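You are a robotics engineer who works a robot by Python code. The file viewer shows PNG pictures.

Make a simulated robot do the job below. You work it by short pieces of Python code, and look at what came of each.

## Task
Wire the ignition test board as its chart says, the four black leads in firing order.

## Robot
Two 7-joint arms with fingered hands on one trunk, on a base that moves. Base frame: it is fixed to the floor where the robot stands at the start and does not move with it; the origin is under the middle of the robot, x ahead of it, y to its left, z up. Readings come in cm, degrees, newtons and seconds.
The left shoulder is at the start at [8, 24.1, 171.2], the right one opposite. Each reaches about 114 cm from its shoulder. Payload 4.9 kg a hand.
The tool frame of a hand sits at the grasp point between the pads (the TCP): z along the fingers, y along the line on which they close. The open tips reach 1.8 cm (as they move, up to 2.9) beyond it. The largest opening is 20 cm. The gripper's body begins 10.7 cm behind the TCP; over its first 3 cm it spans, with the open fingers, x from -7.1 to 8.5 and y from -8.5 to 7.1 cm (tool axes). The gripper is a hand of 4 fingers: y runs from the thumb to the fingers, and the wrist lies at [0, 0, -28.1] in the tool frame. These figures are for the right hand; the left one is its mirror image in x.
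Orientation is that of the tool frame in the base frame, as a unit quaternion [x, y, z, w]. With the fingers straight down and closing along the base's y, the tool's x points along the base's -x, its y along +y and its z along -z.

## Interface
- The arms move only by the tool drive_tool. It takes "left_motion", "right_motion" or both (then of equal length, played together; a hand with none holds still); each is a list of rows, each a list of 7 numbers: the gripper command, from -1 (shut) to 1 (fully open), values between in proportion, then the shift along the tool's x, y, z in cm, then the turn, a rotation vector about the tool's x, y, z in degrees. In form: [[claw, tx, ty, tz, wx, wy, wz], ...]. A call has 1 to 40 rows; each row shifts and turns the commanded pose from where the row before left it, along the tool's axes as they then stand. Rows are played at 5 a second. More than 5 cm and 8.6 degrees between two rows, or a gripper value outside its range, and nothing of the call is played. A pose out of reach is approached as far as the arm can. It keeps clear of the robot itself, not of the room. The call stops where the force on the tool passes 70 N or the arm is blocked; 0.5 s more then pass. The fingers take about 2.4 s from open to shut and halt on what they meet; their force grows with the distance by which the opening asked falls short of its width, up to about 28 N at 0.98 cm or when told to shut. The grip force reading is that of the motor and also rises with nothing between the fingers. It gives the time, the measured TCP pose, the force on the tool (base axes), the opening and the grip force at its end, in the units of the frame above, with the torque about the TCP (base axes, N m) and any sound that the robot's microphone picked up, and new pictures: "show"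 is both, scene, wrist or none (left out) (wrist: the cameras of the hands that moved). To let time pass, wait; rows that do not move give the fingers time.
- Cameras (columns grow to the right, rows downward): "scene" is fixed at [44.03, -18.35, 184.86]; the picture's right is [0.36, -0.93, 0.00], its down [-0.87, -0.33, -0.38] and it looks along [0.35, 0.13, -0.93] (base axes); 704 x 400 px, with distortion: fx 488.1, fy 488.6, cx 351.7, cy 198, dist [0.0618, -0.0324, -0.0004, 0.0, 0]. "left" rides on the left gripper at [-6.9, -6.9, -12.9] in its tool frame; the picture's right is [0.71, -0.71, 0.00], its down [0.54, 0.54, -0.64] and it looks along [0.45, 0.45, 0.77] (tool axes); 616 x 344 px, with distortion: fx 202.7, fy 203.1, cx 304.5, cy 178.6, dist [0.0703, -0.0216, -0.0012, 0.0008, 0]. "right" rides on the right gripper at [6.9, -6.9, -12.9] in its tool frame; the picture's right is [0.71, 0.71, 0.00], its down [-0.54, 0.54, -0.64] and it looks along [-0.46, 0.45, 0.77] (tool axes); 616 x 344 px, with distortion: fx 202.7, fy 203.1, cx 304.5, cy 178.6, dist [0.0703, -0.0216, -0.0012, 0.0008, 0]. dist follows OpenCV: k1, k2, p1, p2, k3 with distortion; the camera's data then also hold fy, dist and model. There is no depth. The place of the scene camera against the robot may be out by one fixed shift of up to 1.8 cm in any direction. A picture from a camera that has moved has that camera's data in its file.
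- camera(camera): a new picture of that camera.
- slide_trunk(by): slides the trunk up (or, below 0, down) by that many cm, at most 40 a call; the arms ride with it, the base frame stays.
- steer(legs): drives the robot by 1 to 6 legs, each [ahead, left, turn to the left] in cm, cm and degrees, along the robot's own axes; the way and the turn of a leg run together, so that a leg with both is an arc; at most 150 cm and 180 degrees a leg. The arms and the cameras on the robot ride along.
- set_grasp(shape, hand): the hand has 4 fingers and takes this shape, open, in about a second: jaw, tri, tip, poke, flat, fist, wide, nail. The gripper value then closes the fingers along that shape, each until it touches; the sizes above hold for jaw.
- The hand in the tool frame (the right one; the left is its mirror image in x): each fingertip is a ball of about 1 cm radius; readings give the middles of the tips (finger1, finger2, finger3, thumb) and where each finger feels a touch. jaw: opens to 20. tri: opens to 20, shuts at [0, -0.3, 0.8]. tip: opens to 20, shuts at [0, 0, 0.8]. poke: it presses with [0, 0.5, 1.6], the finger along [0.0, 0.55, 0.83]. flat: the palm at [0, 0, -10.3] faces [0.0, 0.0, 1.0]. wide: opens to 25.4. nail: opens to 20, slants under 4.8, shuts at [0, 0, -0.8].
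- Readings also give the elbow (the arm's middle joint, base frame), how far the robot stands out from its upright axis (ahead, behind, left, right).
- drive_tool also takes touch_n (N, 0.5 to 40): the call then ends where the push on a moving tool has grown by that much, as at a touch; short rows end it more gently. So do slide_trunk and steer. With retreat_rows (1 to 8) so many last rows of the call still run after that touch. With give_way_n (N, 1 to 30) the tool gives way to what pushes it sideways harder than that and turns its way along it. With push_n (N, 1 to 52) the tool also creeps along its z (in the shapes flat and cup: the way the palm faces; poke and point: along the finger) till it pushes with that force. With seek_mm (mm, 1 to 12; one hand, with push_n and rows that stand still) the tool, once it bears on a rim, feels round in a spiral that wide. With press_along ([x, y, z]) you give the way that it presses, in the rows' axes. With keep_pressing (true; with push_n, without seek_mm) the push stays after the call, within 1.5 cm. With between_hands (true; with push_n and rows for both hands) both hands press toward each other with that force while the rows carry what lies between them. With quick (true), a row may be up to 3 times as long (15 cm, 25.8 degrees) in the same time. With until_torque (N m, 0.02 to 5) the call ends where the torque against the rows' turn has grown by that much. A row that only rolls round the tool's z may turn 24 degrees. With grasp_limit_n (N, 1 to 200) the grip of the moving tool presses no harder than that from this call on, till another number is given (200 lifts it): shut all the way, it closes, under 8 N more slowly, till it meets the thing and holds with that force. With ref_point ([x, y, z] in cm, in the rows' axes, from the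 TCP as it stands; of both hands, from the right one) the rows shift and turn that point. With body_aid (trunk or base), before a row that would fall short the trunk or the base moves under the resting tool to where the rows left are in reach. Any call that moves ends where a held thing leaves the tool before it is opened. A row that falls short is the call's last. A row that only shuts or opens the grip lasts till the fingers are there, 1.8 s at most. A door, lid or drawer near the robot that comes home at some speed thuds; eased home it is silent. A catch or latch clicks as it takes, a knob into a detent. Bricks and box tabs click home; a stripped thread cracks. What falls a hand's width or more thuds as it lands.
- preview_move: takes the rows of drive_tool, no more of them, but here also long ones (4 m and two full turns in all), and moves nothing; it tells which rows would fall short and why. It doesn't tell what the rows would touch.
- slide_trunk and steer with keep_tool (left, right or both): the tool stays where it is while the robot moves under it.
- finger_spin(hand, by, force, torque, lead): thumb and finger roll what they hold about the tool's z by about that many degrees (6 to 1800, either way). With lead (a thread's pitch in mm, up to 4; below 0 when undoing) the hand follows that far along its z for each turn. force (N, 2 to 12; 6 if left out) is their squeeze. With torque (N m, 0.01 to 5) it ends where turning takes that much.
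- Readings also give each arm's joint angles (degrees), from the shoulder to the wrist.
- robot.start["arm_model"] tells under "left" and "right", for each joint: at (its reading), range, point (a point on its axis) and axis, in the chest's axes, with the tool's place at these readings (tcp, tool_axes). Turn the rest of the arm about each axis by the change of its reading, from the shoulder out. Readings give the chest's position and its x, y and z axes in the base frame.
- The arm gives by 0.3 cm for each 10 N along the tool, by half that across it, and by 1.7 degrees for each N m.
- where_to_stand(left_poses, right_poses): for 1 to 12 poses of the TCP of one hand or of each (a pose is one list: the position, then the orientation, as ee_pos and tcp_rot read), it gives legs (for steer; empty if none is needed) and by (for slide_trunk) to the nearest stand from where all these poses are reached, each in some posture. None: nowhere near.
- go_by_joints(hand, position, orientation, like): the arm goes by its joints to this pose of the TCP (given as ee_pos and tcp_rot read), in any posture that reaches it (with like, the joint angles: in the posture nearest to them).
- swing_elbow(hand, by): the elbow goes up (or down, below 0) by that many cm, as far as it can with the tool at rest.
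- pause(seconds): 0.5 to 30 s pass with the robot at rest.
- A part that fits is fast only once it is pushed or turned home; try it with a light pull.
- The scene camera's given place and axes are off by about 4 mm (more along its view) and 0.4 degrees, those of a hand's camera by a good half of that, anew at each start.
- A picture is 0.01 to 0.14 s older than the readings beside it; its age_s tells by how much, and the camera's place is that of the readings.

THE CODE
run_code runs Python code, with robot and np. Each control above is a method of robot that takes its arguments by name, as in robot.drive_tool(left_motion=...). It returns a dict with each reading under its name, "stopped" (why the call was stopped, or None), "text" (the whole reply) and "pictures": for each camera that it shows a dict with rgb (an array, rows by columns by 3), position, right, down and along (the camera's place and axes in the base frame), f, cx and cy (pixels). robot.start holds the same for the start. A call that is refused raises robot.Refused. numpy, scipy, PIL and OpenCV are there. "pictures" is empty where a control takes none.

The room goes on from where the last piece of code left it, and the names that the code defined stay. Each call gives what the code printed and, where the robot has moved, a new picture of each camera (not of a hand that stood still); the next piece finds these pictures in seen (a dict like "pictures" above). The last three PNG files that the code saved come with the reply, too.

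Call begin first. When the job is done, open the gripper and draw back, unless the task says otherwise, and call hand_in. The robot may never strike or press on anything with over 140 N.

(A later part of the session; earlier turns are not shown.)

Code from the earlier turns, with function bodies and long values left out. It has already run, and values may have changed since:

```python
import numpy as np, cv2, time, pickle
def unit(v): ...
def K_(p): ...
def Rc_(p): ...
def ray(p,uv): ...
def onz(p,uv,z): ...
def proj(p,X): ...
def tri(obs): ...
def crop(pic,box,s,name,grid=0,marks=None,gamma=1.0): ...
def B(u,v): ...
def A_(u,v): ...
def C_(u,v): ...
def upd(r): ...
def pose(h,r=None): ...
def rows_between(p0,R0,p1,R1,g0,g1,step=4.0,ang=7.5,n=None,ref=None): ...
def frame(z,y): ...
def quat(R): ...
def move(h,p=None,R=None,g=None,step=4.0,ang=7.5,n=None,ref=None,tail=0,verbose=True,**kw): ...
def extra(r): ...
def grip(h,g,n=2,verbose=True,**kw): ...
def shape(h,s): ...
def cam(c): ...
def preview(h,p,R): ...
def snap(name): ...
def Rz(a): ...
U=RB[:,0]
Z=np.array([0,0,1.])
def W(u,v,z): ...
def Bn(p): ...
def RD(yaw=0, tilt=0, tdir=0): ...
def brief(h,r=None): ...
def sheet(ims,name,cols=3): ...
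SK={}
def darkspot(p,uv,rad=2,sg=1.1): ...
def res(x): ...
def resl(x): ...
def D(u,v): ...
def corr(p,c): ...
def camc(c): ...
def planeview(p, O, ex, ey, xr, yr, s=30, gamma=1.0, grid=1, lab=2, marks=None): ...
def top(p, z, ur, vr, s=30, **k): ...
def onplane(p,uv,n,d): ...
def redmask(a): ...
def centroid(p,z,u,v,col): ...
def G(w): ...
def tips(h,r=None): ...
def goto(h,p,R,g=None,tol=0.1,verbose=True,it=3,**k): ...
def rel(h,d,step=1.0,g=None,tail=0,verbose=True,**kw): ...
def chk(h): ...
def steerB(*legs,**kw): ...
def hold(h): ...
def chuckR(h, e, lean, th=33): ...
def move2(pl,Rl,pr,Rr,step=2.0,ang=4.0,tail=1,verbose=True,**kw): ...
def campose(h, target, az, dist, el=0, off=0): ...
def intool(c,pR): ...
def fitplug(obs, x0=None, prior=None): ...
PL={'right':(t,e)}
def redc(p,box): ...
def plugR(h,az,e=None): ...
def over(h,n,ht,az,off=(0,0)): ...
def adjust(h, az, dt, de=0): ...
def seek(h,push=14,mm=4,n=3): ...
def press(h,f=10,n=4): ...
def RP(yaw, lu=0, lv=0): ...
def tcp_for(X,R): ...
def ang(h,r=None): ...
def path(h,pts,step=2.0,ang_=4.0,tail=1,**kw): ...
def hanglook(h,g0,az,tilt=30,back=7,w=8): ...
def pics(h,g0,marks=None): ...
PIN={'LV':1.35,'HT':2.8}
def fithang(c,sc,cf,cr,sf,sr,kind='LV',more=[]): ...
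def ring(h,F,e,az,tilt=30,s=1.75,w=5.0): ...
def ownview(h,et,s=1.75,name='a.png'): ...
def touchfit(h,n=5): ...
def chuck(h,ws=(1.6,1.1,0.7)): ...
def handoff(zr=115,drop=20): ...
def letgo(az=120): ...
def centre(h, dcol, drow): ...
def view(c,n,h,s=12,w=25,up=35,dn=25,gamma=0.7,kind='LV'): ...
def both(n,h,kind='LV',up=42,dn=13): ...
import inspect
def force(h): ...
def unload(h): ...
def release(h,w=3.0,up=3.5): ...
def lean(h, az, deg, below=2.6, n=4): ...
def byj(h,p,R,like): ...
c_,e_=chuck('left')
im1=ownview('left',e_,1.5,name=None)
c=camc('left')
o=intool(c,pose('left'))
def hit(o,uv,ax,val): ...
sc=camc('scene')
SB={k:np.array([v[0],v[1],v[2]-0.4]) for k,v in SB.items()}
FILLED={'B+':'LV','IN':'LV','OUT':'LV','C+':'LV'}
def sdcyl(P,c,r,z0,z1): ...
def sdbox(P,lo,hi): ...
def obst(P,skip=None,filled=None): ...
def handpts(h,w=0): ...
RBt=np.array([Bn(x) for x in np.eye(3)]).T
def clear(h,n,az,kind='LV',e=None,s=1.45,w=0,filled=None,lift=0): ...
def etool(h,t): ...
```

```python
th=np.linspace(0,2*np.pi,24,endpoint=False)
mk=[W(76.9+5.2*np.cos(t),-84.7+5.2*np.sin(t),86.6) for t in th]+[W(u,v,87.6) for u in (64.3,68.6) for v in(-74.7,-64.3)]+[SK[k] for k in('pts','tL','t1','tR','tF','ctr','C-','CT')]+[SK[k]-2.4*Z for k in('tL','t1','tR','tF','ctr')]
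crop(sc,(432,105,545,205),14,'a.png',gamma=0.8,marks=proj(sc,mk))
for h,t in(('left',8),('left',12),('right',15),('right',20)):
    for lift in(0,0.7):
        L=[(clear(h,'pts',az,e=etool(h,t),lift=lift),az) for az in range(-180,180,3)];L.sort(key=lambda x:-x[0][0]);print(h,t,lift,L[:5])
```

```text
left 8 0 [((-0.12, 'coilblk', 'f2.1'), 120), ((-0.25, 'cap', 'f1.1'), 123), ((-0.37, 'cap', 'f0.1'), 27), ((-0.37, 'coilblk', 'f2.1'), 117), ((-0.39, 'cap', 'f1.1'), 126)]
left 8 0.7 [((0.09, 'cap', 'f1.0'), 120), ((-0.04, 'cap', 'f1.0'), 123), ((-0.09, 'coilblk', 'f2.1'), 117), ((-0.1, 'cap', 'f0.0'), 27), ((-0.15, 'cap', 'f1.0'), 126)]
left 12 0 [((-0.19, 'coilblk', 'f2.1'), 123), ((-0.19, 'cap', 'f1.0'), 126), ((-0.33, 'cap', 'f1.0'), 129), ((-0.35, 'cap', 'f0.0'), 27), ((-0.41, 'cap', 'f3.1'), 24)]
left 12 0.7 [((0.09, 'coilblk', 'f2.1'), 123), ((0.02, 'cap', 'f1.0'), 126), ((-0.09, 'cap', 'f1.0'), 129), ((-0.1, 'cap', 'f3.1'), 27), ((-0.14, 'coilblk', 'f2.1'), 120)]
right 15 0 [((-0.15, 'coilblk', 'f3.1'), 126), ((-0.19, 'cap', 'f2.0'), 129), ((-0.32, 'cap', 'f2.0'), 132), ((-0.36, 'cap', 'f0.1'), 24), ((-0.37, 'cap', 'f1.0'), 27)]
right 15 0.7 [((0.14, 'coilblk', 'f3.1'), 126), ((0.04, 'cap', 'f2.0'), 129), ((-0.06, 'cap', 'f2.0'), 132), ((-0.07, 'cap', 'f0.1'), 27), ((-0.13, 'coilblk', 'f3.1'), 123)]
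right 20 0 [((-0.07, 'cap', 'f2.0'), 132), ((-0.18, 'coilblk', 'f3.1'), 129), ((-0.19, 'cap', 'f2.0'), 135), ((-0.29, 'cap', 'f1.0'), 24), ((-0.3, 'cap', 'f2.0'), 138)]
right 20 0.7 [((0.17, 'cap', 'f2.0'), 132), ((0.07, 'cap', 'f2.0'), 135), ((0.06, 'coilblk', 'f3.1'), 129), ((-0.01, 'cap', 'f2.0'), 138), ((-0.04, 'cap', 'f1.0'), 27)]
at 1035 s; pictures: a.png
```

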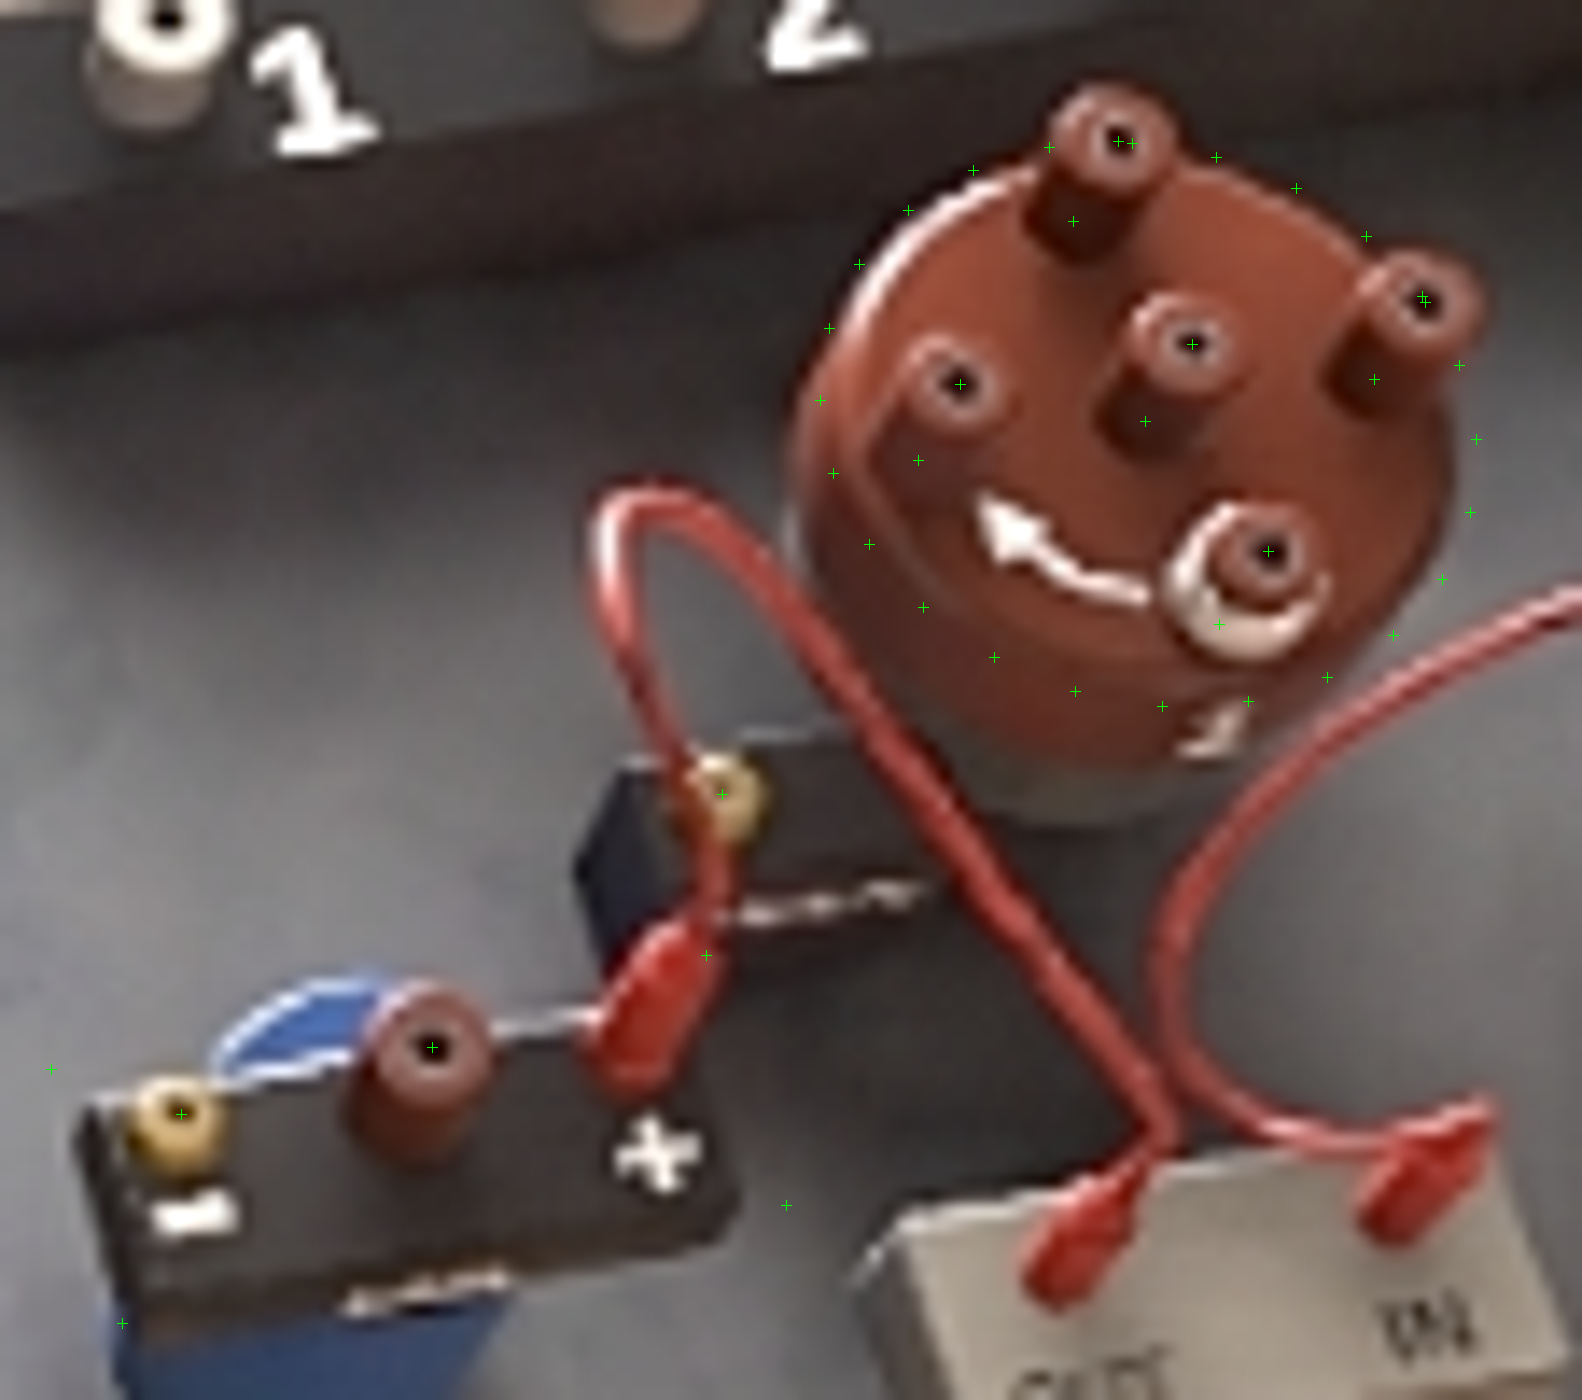

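```python
src_obst=obst
def obst(P,skip=None,filled=None):
    D=src_obst(P,skip,filled);D['cap']=sdcyl(P,(76.9,-84.7),4.8,77,86.3);D['coilblk']=sdbox(P,(64.3,-74.2,85),(67.9,-64.3,87.3));return D
print([(az,clear('left','pts',az,e=etool('left',12))) for az in range(111,136,3)])
RL=plugR('left',120)
r=move2(W(72,-47,102),RL,W(66,-63,109),chuckR('right',Z,Rz(-105)@U,22));extra(r);chk('left');chk('right')
r=move2(W(77,-70,102),RL,W(64,-85,105),chuckR('right',Z,Rz(-135)@U,32));extra(r);chk('left');chk('right')
```

```text
[(111, (-0.76, 'plug C+', 'f2.2')), (114, (-0.65, 'plug C+', 'f2.2')), (117, (-0.45, 'plug C+', 'f2.2')), (120, (-0.18, 'plug C+', 'f2.2')), (123, (0.12, 'plug C+', 'f2.2')), (126, (0.21, 'cap', 'f1.0')), (129, (0.08, 'cap', 'f1.0')), (132, (-0.05, 'cap', 'f1.0')), (135, (-0.17, 'cap', 'f1.0'))]
left t 1037.1 B [ 71.96 -47.16 101.86] z [ 0.08 -0.23 -0.97] y [-0.28 -0.94  0.2 ] F [-0.5, 0.7, -0.5] w 1.95 gf 27.9 J [75, 7, -53, 113, 21, -113, -106] stop None
right t 1037.1 B [ 66.2  -62.84 109.05] z [ 0.09  0.36 -0.93] y [-0.52  0.81  0.27] F [0.2, -0.1, 0.7] w 1.67 gf 27.5 J [8, 32, -65, 103, 39, -93, -62] stop None
    left [[-1.28, -0.03, 0.54], [-0.01, 1.25, 0.42], [1.32, 0.02, 0.43], [0.01, -1.4, 0.47]] [[-0.74, -0.11, 0.62], [-0.01, 0.62, 0.24], [0.64, 0.02, 0.4], [-0.07, -0.65, 0.63]]
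    right [[1.12, -0.03, 0.51], [0.11, 1.24, 0.55], [-1.39, -0.14, 0.61], [-0.03, -1.23, 0.53]] [[0.43, -0.01, 0.56], [-0.03, 0.69, 0.33], [-0.82, 0.01, 0.52], [0.01, -0.47, 0.61]]
left t 1040.3 B [ 77.07 -70.02 102.1 ] z [ 0.09 -0.23 -0.97] y [-0.27 -0.94  0.2 ] F [0.5, 0.7, -0.6] w 1.95 gf 27.9 J [48, 18, -59, 105, 26, -102, -72] stop None
right t 1040.3 B [ 63.79 -85.11 104.96] z [ 0.38  0.37 -0.85] y [-0.08  0.93  0.37] F [0.1, -0.4, 0.7] w 1.64 gf 27.6 J [51, -10, -61, 122, 14, -95, -90] stop None
    left [[-1.28, -0.03, 0.54], [-0.15, 1.03, 0.41], [1.32, 0.02, 0.43], [0.01, -1.4, 0.47]] [[-0.63, 0.06, 0.56], [-0.12, 0.5, 0.26], [0.62, -0.01, 0.35], [0.04, -0.71, 0.61]]
    right [[1.12, -0.03, 0.51], [0.11, 1.24, 0.55], [-1.42, -0.14, 0.38], [-0.03, -1.23, 0.53]] [[0.45, -0.04, 0.55], [-0.09, 0.68, 0.4], [-0.79, -0.02, 0.49], [-0.03, -0.53, 0.59]]
at 1040 s; pictures: scene, right, left
```

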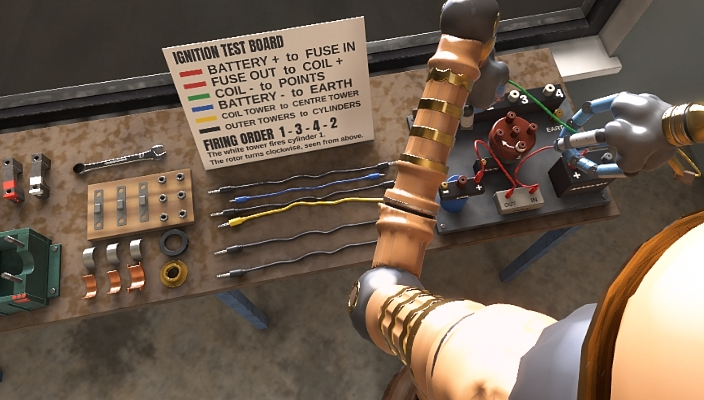

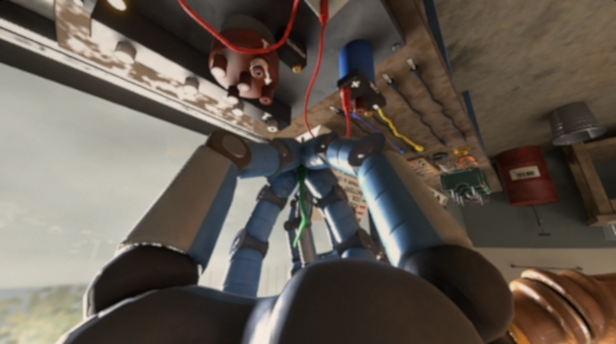

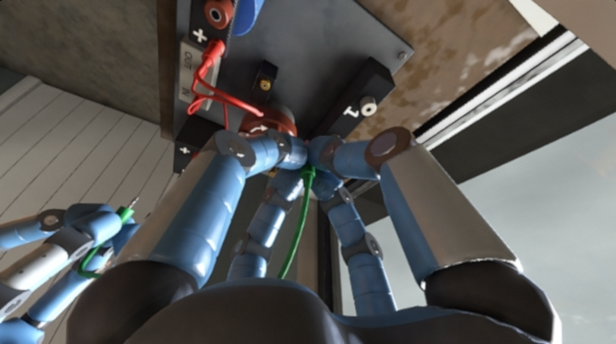

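```python
sc=camc('scene');c=camc('left');print(Bn(tri([(sc,(477,140.4)),(c,(260,112))])[0]))
RR=chuckR('right',Z,Rz(-140)@U,38)
r=move2(W(80,-75.5,94),RL,W(63,-87,102),RR,step=1.2,touch_n=4);extra(r)
r=move2(W(68,-77,94),RL,W(55,-89,101),RR,step=1.0,touch_n=4);extra(r)
sc=camc('scene');sheet([crop(camc('right'),(200,0,440,190),3.5,None),crop(camc('left'),(150,0,390,190),3.5,None)],'a.png',2)
```

```text
[ 73.1  -73.22  94.17]
left t 1045.1 B [ 79.97 -75.46  94.06] z [ 0.09 -0.23 -0.97] y [-0.27 -0.94  0.2 ] F [-0.6, -0.8, 0.0] w 1.95 gf 27.6 J [38, 21, -58, 90, 26, -89, -69] stop None
right t 1045.1 B [ 63.06 -87.03 102.02] z [ 0.47  0.4  -0.79] y [-0.03  0.9   0.44] F [1.4, 0.3, -0.2] w 1.64 gf 27.4 J [50, -20, -50, 121, 16, -86, -100] stop None
left t 1052.8 B [ 68.06 -76.94  93.91] z [ 0.09 -0.22 -0.97] y [-0.28 -0.94  0.19] F [1.1, 0.0, -0.3] w 1.95 gf 27.8 J [48, 1, -61, 106, 10, -96, -77] stop None
right t 1052.8 B [ 54.98 -89.01 100.89] z [ 0.47  0.4  -0.79] y [-0.03  0.9   0.44] F [0.2, 0.5, 0.9] w 1.64 gf 27.1 J [11, -23, -14, 128, 23, -81, -94] stop None
Traceback (most recent call last):
  File "code148", line 5, in <module>
    sc=camc('scene');sheet([crop(camc('right'),(200,0,440,190),3.5,None),crop(camc('left'),(150,0,390,190),3.5,None)],'a.png',2)
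                            ~~~~^^^^^^^^^^^^^^^^^^^^^^^^^^^^^^^^^^^^^^^^
TypeError: 'float' object cannot be interpreted as an integer
at 1053 s; pictures: scene, right, left
```

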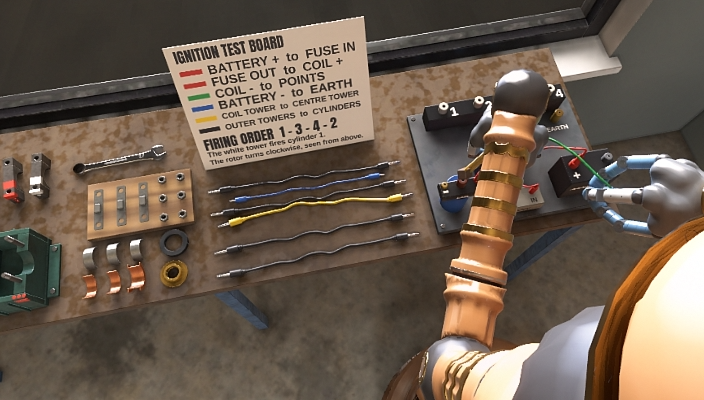

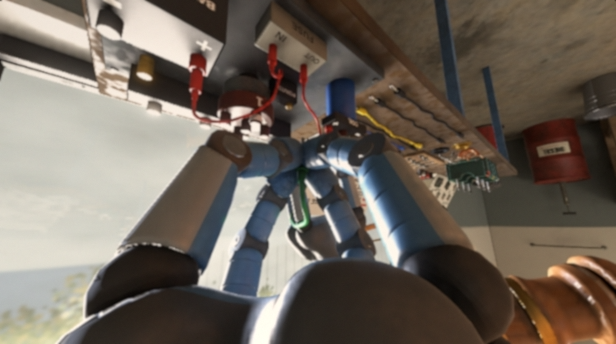

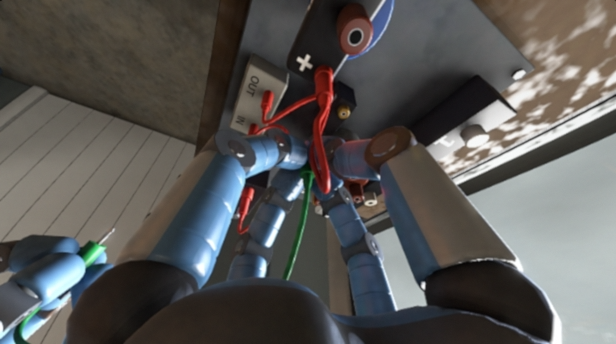

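```python
pv,Rv=campose('right',SK['pts'],-150,28,22,22);print(Bn(pv))
p,R=over('left','pts',7,125)
r=move2(p,R,pv+3*Z,Rv,step=1.0,touch_n=4);extra(r)
p,R=over('left','pts',3,125)
r=move2(p,R,pv,Rv,step=0.6,touch_n=3);extra(r)
both('pts','left')
```

```text
[ 64.78 -82.42  92.67]
left t 1058.7 B [ 73.13 -77.39  93.34] z [ 0.1  -0.22 -0.97] y [-0.19 -0.96  0.2 ] F [0.3, 0.2, -0.2] w 1.95 gf 28.0 J [43, 11, -62, 98, 18, -91, -65] stop None
right t 1058.7 B [ 64.92 -82.23  95.81] z [ 0.67  0.38 -0.64] y [0.04 0.84 0.54] F [-0.5, 0.2, -0.3] w 1.69 gf 27.7 J [11, -19, -24, 111, 22, -52, -85] stop None
left t 1061.0 B [ 73.34 -77.43  89.19] z [ 0.11 -0.22 -0.97] y [-0.19 -0.96  0.19] F [-0.9, 1.1, -1.0] w 1.95 gf 28.0 J [43, 10, -62, 93, 16, -86, -67] stop None
right t 1061.0 B [ 64.8  -82.41  92.54] z [ 0.66  0.38 -0.64] y [0.04 0.84 0.54] F [-0.2, -0.5, 0.5] w 1.69 gf 27.7 J [10, -18, -23, 107, 23, -49, -87] stop None
pts marks [304.17  96.42 304.17 119.36 304.19 129.73] px/cm 7.61 right az 120
pts marks [304.81 119.6  305.17 140.75 304.58 151.83] px/cm 10.23 right az 35
at 1061 s; pictures: scene, right, left, a.png
```

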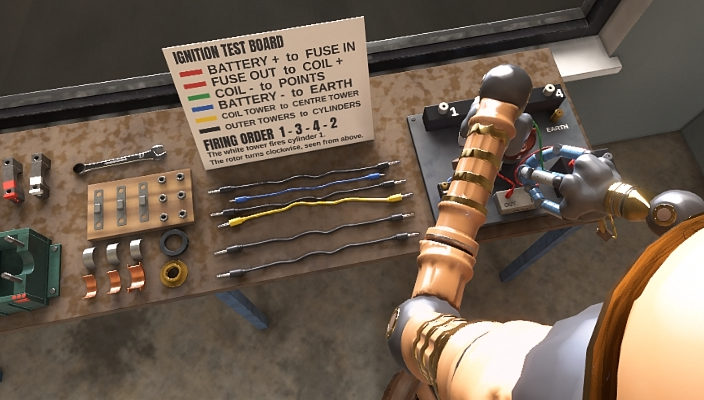

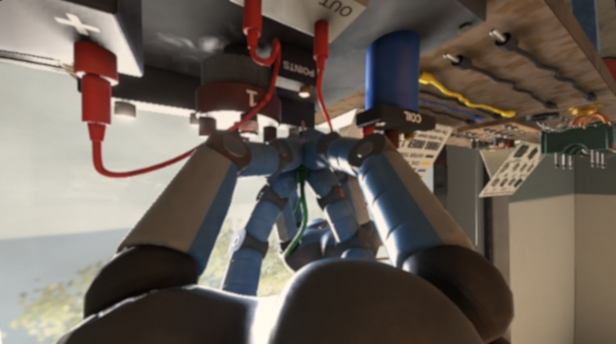

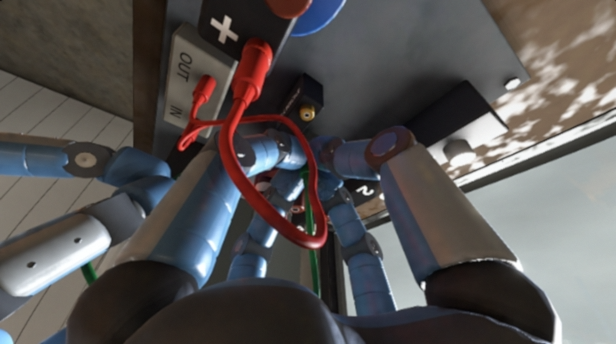

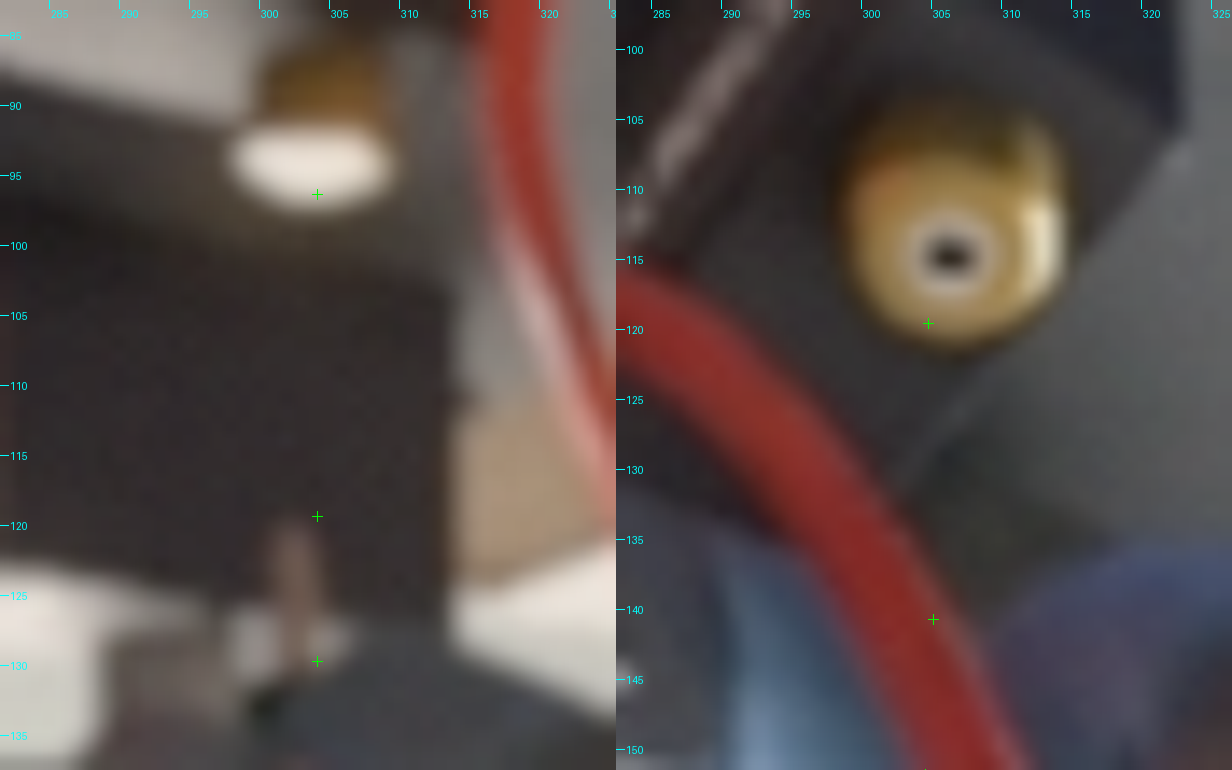

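```python
r=rel('left',-2.3*Z,0.25,touch_n=3,tail=2);extra(r)
both('pts','left',up=36,dn=15)
```

```text
left t 1063.9 B [ 73.49 -77.5   87.  ] z [ 0.11 -0.22 -0.97] y [-0.19 -0.96  0.19] F [-0.1, 0.4, -0.1] w 1.95 gf 27.8 J [43, 10, -62, 90, 16, -83, -68] stop None
    [[-1.28, -0.03, 0.54], [-0.15, 1.03, 0.41], [1.32, 0.02, 0.43], [0.01, -1.4, 0.47]] [[-0.62, 0.03, 0.52], [-0.07, 0.41, 0.31], [0.61, -0.01, 0.41], [-0.09, -0.77, 0.62]]
pts marks [304.2   96.51 303.22 102.73 303.22 113.15] px/cm 7.61 right az 120
pts marks [304.78 134.55 306.72 141.27 306.21 152.27] px/cm 10.88 right az 35
at 1064 s; pictures: scene, left, a.png
```

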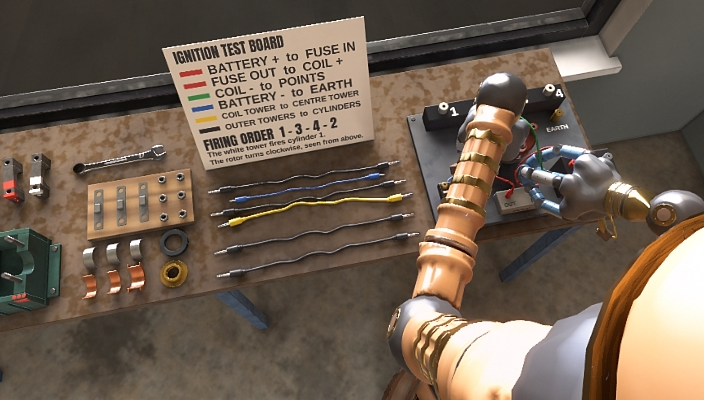

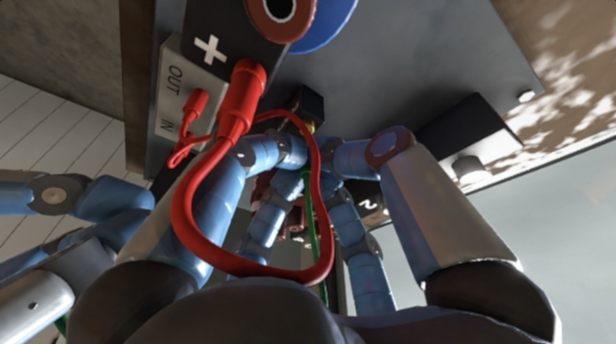

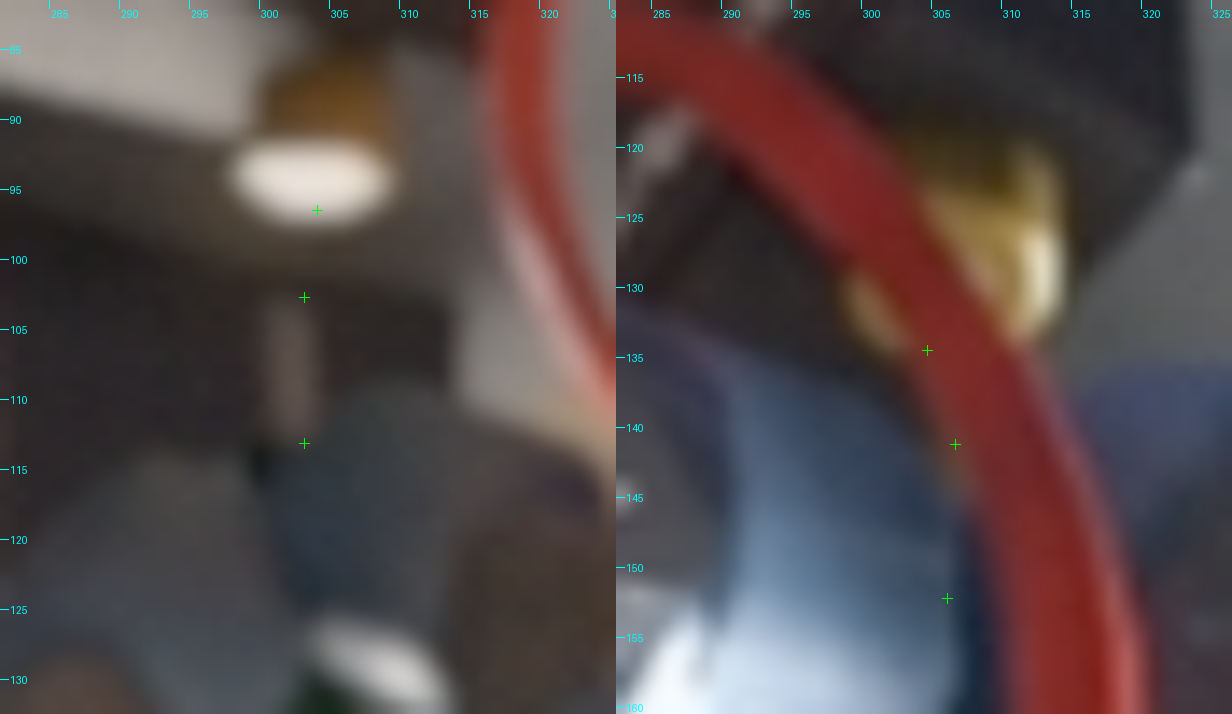

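```python
rel('left',0.2*(Rz(120)@U),0.5,tail=3,verbose=False)
c0=camc('right')
r=rel('left',-2.0*Z,0.1,touch_n=2.5);extra(r)
r=press('left',8,n=6)
sheet([crop(c0,(280,80,330,160),11,None,grid=5,gamma=0.55),crop(camc('right'),(280,80,330,160),11,None,grid=5,gamma=0.55),crop(camc('left'),(280,110,330,190),11,None,grid=5,gamma=0.55)],'a.png',3)
```

```text
left t 1068.2 B [ 73.31 -77.42  85.93] z [ 0.11 -0.22 -0.97] y [-0.19 -0.96  0.19] F [1.0, 0.7, 0.5] w 1.97 gf 27.8 J [43, 9, -62, 89, 16, -81, -68] stop stopped in row 12 (left hand): the force on the tool changed by as much as was asked; the commanded pose now lies on the row's line, as far along as the tool got
    [[-1.28, -0.03, 0.54], [-0.15, 1.03, 0.41], [1.32, 0.02, 0.43], [0.01, -1.4, 0.47]] [[-0.6, -0.08, 0.43], [-0.14, 0.47, 0.26], [0.62, 0.02, 0.38], [-0.06, -0.67, 0.65]]
   >> stopped in row 12 (left hand): the force on the tool changed by as much as was asked; the commanded pose now lies on the row's line, as far along as the tool got
left t 1069.9 B [ 73.18 -77.26  85.33] z [ 0.11 -0.21 -0.97] y [-0.19 -0.96  0.19] F [-3.5, 1.7, 4.5] w 1.98 gf 28.0 J [42, 10, -62, 88, 16, -81, -68] stop None
   went [-0.13  0.16 -0.6 ] [[-0.73, -0.09, 0.62], [-0.07, 0.52, 0.32], [0.56, 0.01, 0.27], [-0.02, -0.67, 0.56]]
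at 1070 s; pictures: scene, left, a.png
```

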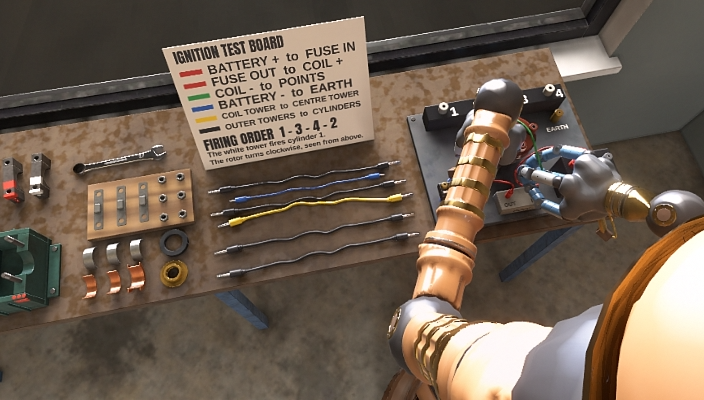

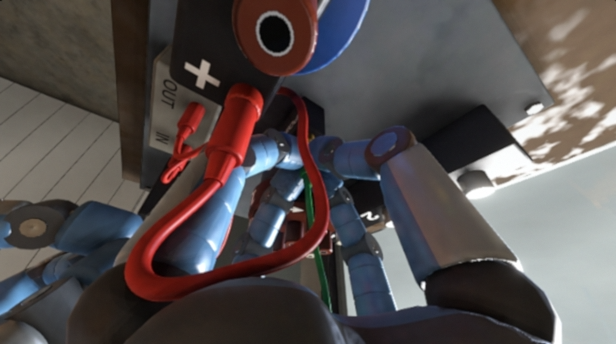

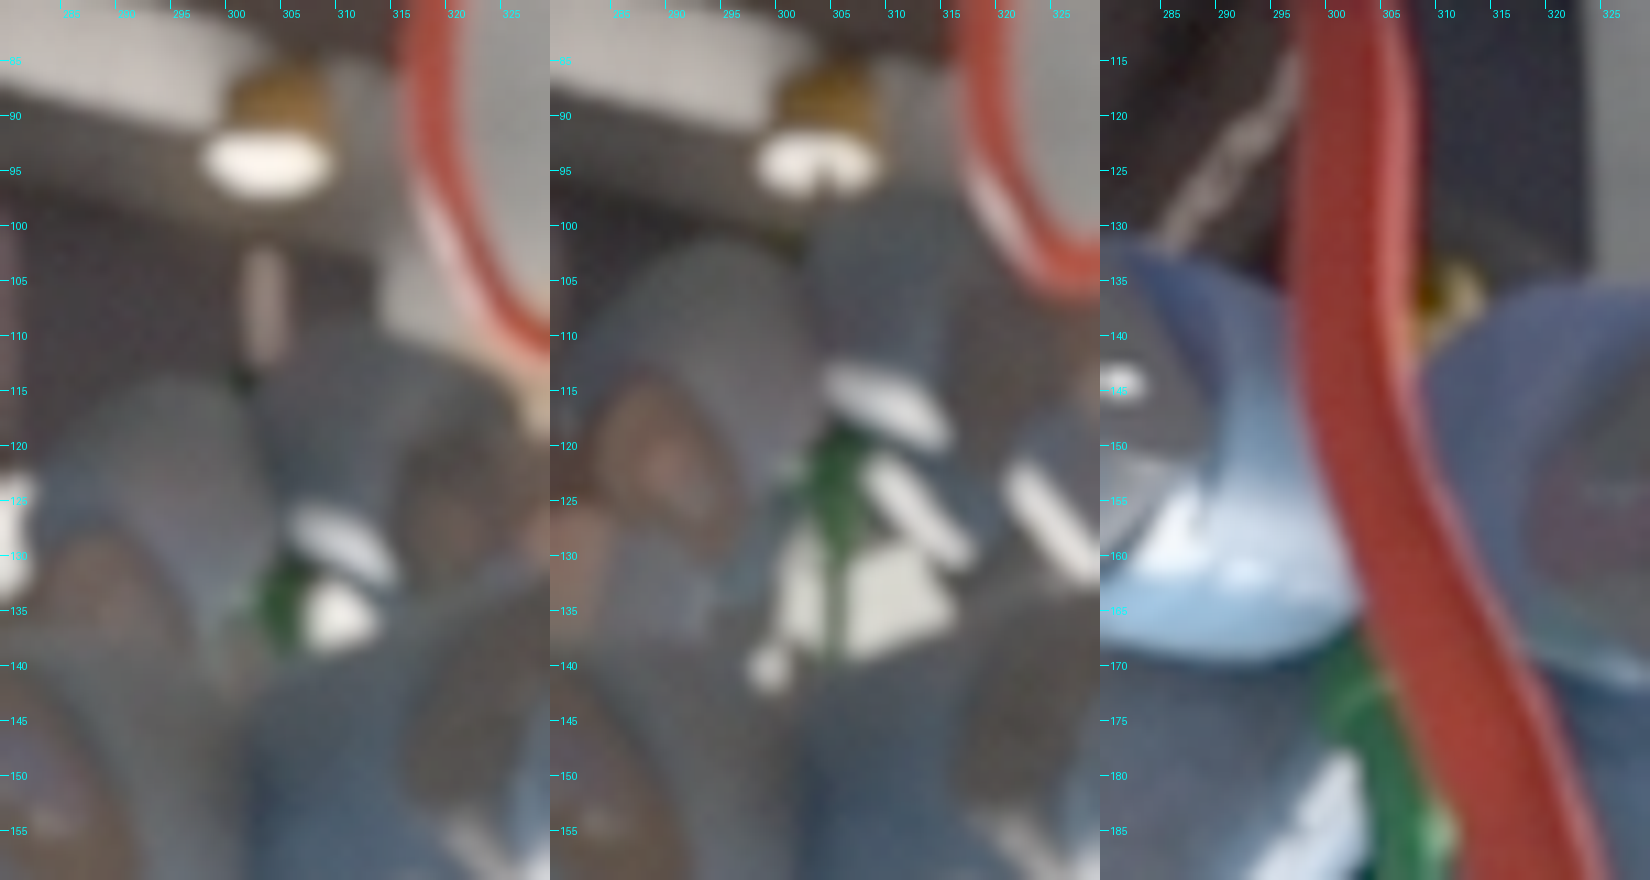

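```python
r=press('left',18,n=10)
sheet([crop(camc('right'),(270,70,340,150),11,None,grid=5,gamma=0.55),crop(camc('left'),(200,60,400,260),4,None,gamma=0.7)],'a.png',2)
```

```text
left t 1072.4 B [ 73.24 -77.39  84.45] z [ 0.11 -0.21 -0.97] y [-0.19 -0.96  0.19] F [-4.9, -0.4, 18.5] w 2.02 gf 28.3 J [42, 10, -62, 86, 16, -79, -68] stop None
   >> heard: snap
   went [ 0.06 -0.13 -0.88] [[-0.74, -0.04, 0.46], [-0.13, 0.48, 0.31], [0.51, -0.02, 0.31], [0.04, -0.78, 0.63]]
at 1072 s; pictures: scene, left, a.png
```

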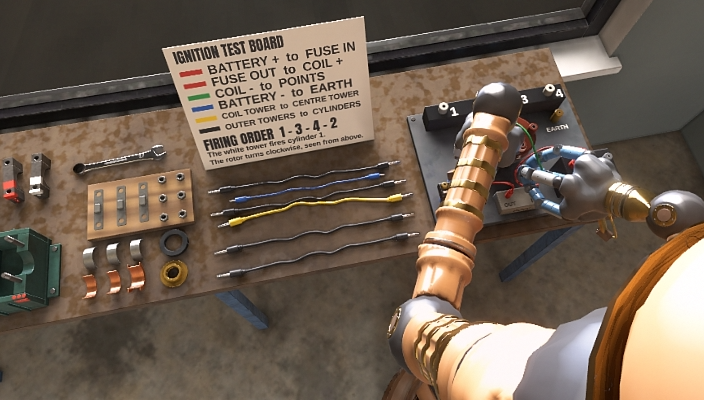

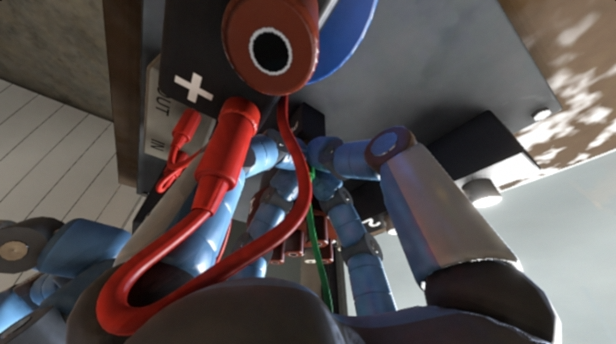

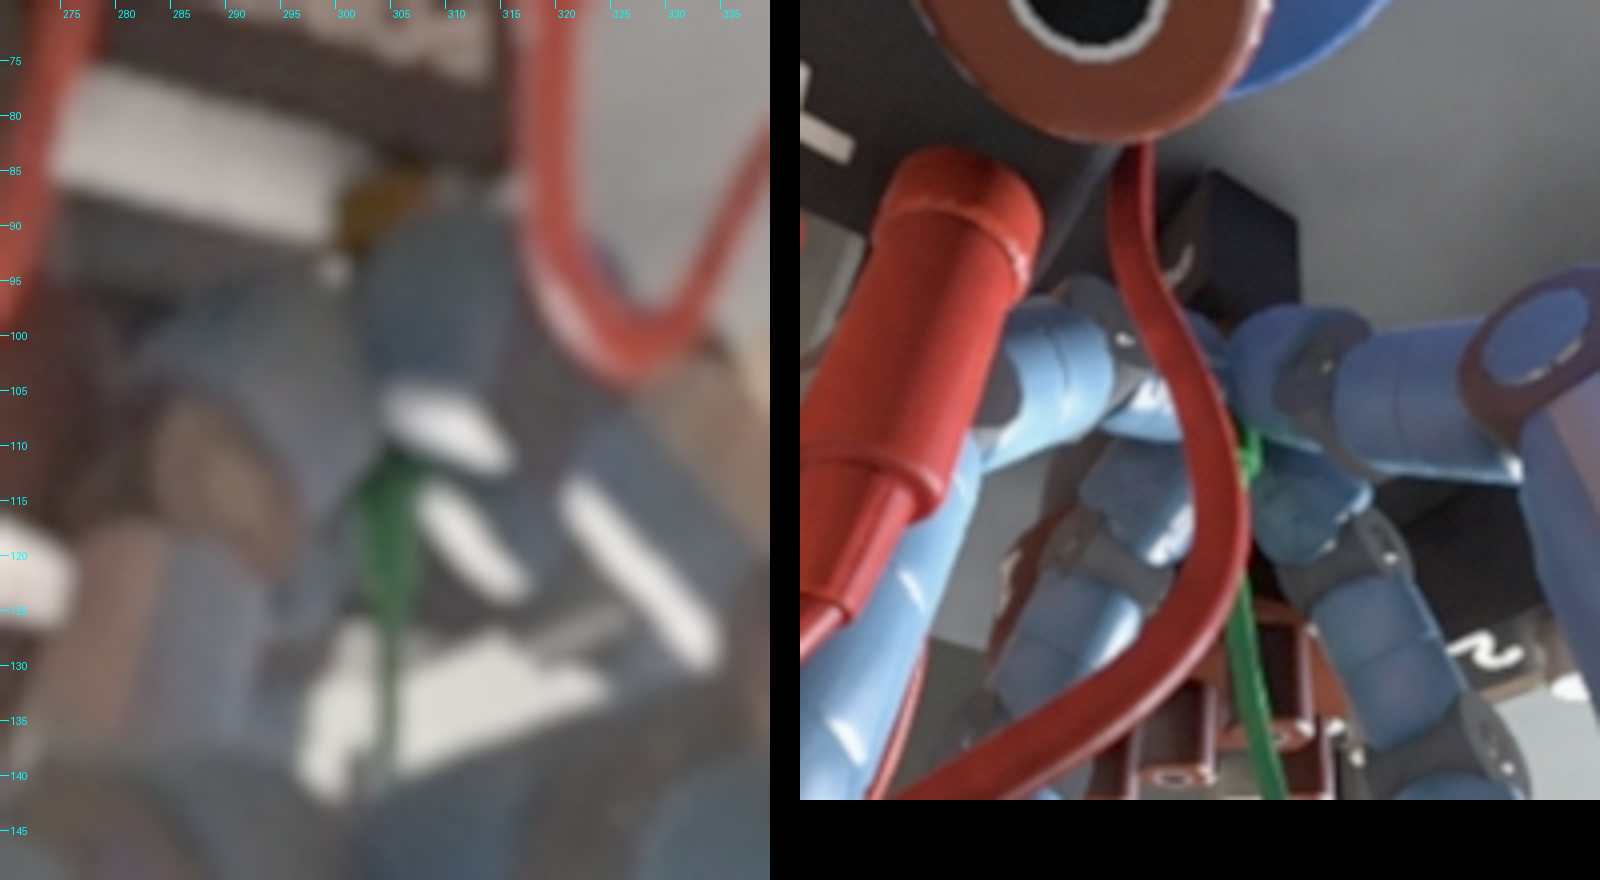

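```python
release('left',w=1.8,up=2.5)
r=rel('left',3*Z,0.6,g=G(3),tail=1,touch_n=4);extra(r)
r=rel('left',W(0,1,5),0.8,g=G(4.5),tail=1,touch_n=4);extra(r)
r=rel('left',W(0,6,8),1.0,g=G(4.5),tail=1,touch_n=4);extra(r);chk('right')
sheet([crop(camc('right'),(200,0,440,200),4,None,gamma=0.7),crop(camc('left'),(180,0,420,200),3,None,gamma=0.7)][:1],'a.png',1)
```

```text
force [-3.3  0.7  1.3]
left t 1079.0 B [ 73.41 -77.41  86.86] z [ 0.12 -0.21 -0.97] y [-0.19 -0.96  0.19] F [-0.3, -0.6, -2.0] w 1.82 gf 0.1 J [42, 9, -61, 90, 15, -83, -68] stop stopped in row 5 (left hand): the held thing left the tool; the commanded pose is now the measured one
    [[-1.92, 0.11, 0.82], [0.0, 1.84, 0.83], [1.82, -0.02, 0.84], [0.04, -1.93, 0.81]] None
   >> stopped in row 5 (left hand): the held thing left the tool; the commanded pose is now the measured one
left t 1080.9 B [ 73.4  -77.48  89.79] z [ 0.11 -0.22 -0.97] y [-0.19 -0.96  0.19] F [-0.6, -0.2, -1.1] w 2.99 gf 0.0 J [42, 9, -61, 94, 15, -87, -68] stop None
    [[-2.51, -0.06, 0.88], [-0.03, 2.58, 0.89], [2.49, 0.0, 0.8], [-0.04, -2.49, 0.82]] None
left t 1082.4 B [ 73.24 -77.24  91.08] z [ 0.12 -0.21 -0.97] y [-0.19 -0.96  0.19] F [-0.3, -0.4, -0.2] w 4.53 gf 0.1 J [43, 9, -60, 96, 15, -88, -68] stop stopped in row 3 (left hand): the force on the tool changed by as much as was asked; the commanded pose now lies on the row's line, as far along as the tool got
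    [[-3.29, -0.01, 0.86], [0.0, 3.46, 0.86], [3.18, 0.02, 0.87], [0.05, -3.24, 0.85]] None
   >> stopped in row 3 (left hand): the force on the tool changed by as much as was asked; the commanded pose now lies on the row's line, as far along as the tool got
left t 1083.8 B [ 73.27 -76.41  92.01] z [ 0.12 -0.21 -0.97] y [-0.19 -0.96  0.19] F [-0.5, -0.4, -2.4] w 4.54 gf 0.1 J [43, 9, -60, 98, 15, -90, -69] stop stopped in row 3 (left hand): the force on the tool changed by as much as was asked; the commanded pose now lies on the row's line, as far along as the tool got
    [[-3.29, -0.01, 0.86], [0.0, 3.3, 0.86], [3.18, 0.02, 0.87], [0.05, -3.24, 0.85]] None
   >> stopped in row 3 (left hand): the force on the tool changed by as much as was asked; the commanded pose now lies on the row's line, as far along as the tool got
    right [[1.14, 0.02, 0.47], [0.11, 1.24, 0.55], [-1.43, -0.17, 0.49], [-0.03, -1.23, 0.53]] [[0.52, -0.07, 0.65], [-0.08, 0.67, 0.48], [-0.83, 0.02, 0.52], [0.09, -0.52, 0.55]]
Traceback (most recent call last):
  File "code153", line 4, in <module>
    r=rel('left',W(0,6,8),1.0,g=G(4.5),tail=1,touch_n=4);extra(r);chk('right')
                                                                  ~~~^^^^^^^^^
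  File "code27", line 4, in chk
    assert not r['stopped'],r['stopped']
           ^^^^^^^^^^^^^^^^
AssertionError: stopped in row 3 (left hand): the force on the tool changed by as much as was asked; the commanded pose now lies on the row's line, as far along as the tool got
at 1084 s; pictures: scene, left
```

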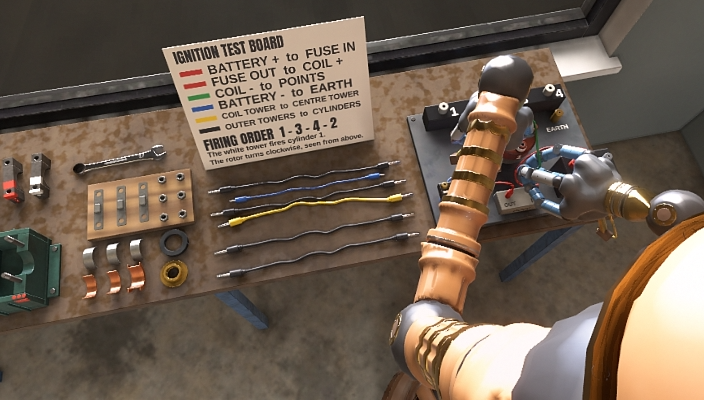

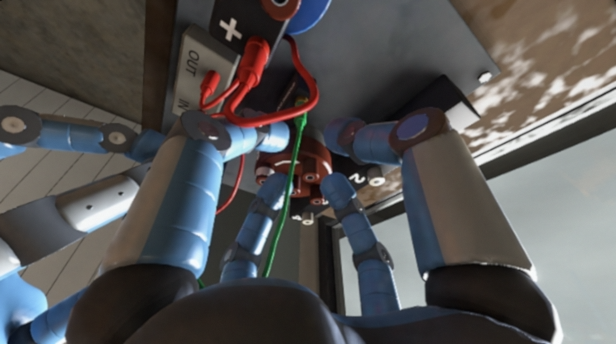

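```python
grip('left',G(6),verbose=False)
r=rel('left',W(0,1,7),0.5,tail=1,touch_n=6);extra(r)
sheet([crop(camc('right'),(200,0,440,260),3,None,gamma=0.7),crop(camc('left'),(180,0,420,260),3,None,gamma=0.7)],'a.png',2)
```

```text
left t 1086.3 B [ 73.4  -76.28  92.47] z [ 0.12 -0.21 -0.97] y [-0.2  -0.96  0.18] F [-1.3, 0.5, -4.6] w 6.0 gf 0.1 J [43, 9, -60, 98, 14, -90, -69] stop stopped in row 3 (left hand): the force on the tool changed by as much as was asked; the commanded pose now lies on the row's line, as far along as the tool got
    [[-3.86, -0.08, 0.77], [-0.02, 3.85, 0.84], [4.0, -0.04, 0.79], [0.01, -4.02, 0.84]] None
   >> stopped in row 3 (left hand): the force on the tool changed by as much as was asked; the commanded pose now lies on the row's line, as far along as the tool got
at 1086 s; pictures: scene, left, a.png
```

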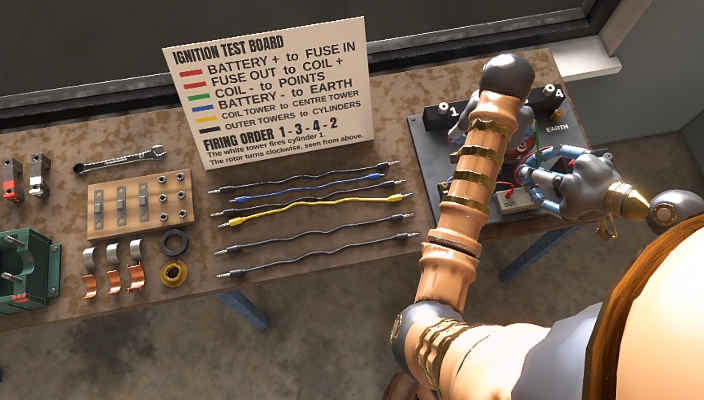

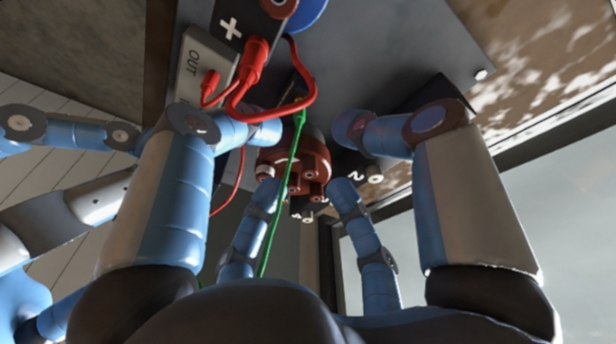

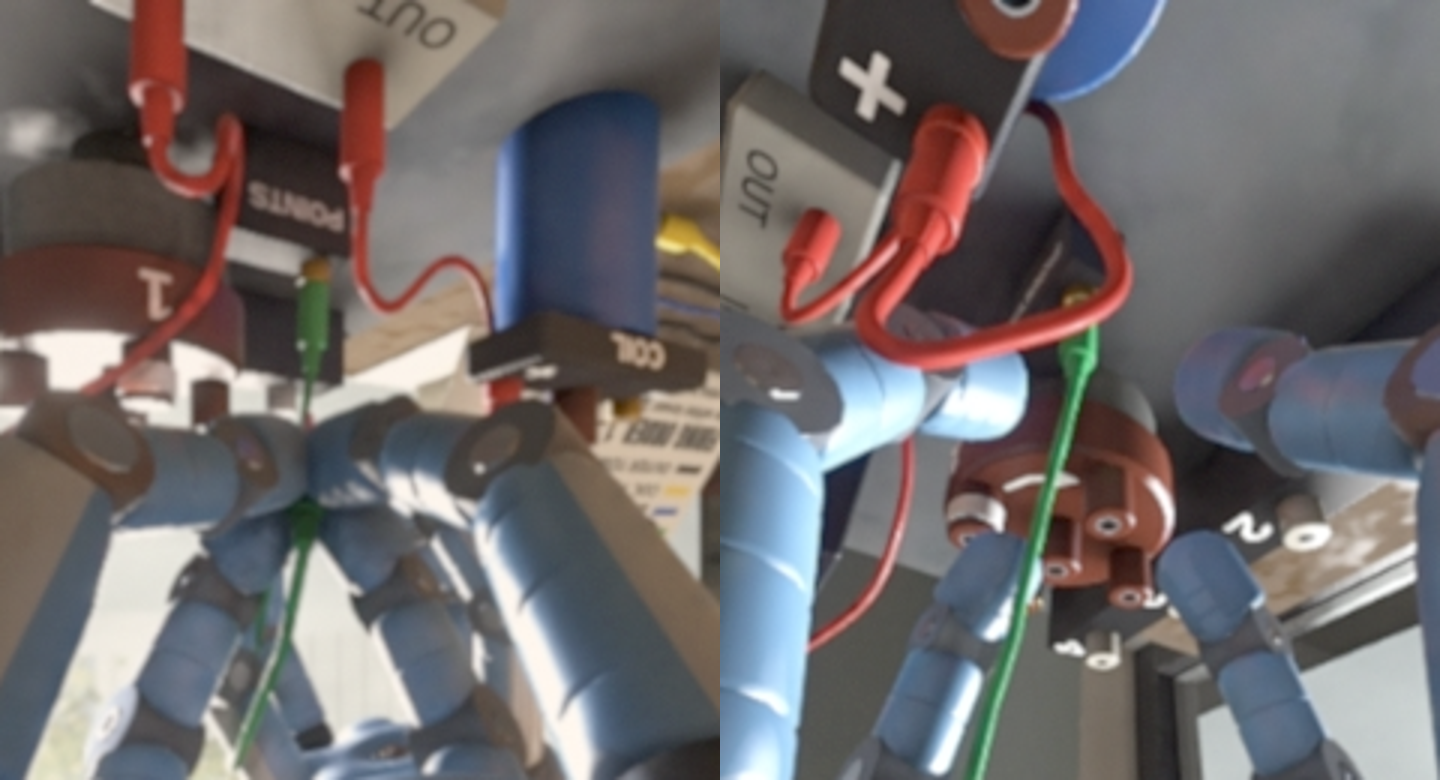

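```python
pl,Rl=pose('left');pr,Rr=pose('right')
r=move2(pl+W(0.5,0,-0.5),Rl,W(64.5,-84,97.5),Rr,step=0.6,touch_n=6);extra(r)
grip('left',G(4),verbose=False)
pl,Rl=pose('left')
r=move('left',pl+W(2,0,1),Rz(-30)@Rl,step=1,ang=4,touch_n=6);extra(r)
pl,Rl=pose('left')
r=move('left',pl+W(0,0,1),Rz(-35)@Rl,step=1,ang=4,touch_n=6);extra(r)
sheet([crop(camc('right'),(180,0,440,300),3,None,gamma=0.7),crop(camc('left'),(180,0,440,300),3,None,gamma=0.7)],'a.png',2)
```

```text
left t 1089.1 B [ 73.79 -76.34  92.15] z [ 0.12 -0.22 -0.97] y [-0.19 -0.96  0.19] F [0.2, 0.0, -0.2] w 6.02 gf 0.1 J [43, 10, -59, 97, 15, -90, -69] stop None
right t 1089.1 B [ 64.47 -84.27  97.56] z [ 0.66  0.38 -0.65] y [0.05 0.84 0.54] F [-0.5, -0.5, -0.1] w 1.68 gf 27.6 J [10, -19, -21, 115, 23, -56, -85] stop None
left t 1092.9 B [ 75.91 -76.3   92.92] z [-0.01 -0.24 -0.97] y [-0.65 -0.74  0.19] F [-0.8, -0.1, -0.8] w 3.96 gf 0.1 J [40, 20, -61, 90, 29, -92, -94] stop None
left t 1095.2 B [ 75.79 -76.35  94.09] z [-0.15 -0.19 -0.97] y [-0.95 -0.23  0.19] F [-0.4, 0.0, -1.2] w 3.96 gf 0.1 J [38, 29, -66, 84, 41, -95, -122] stop None
at 1095 s; pictures: scene, right, left, a.png
```

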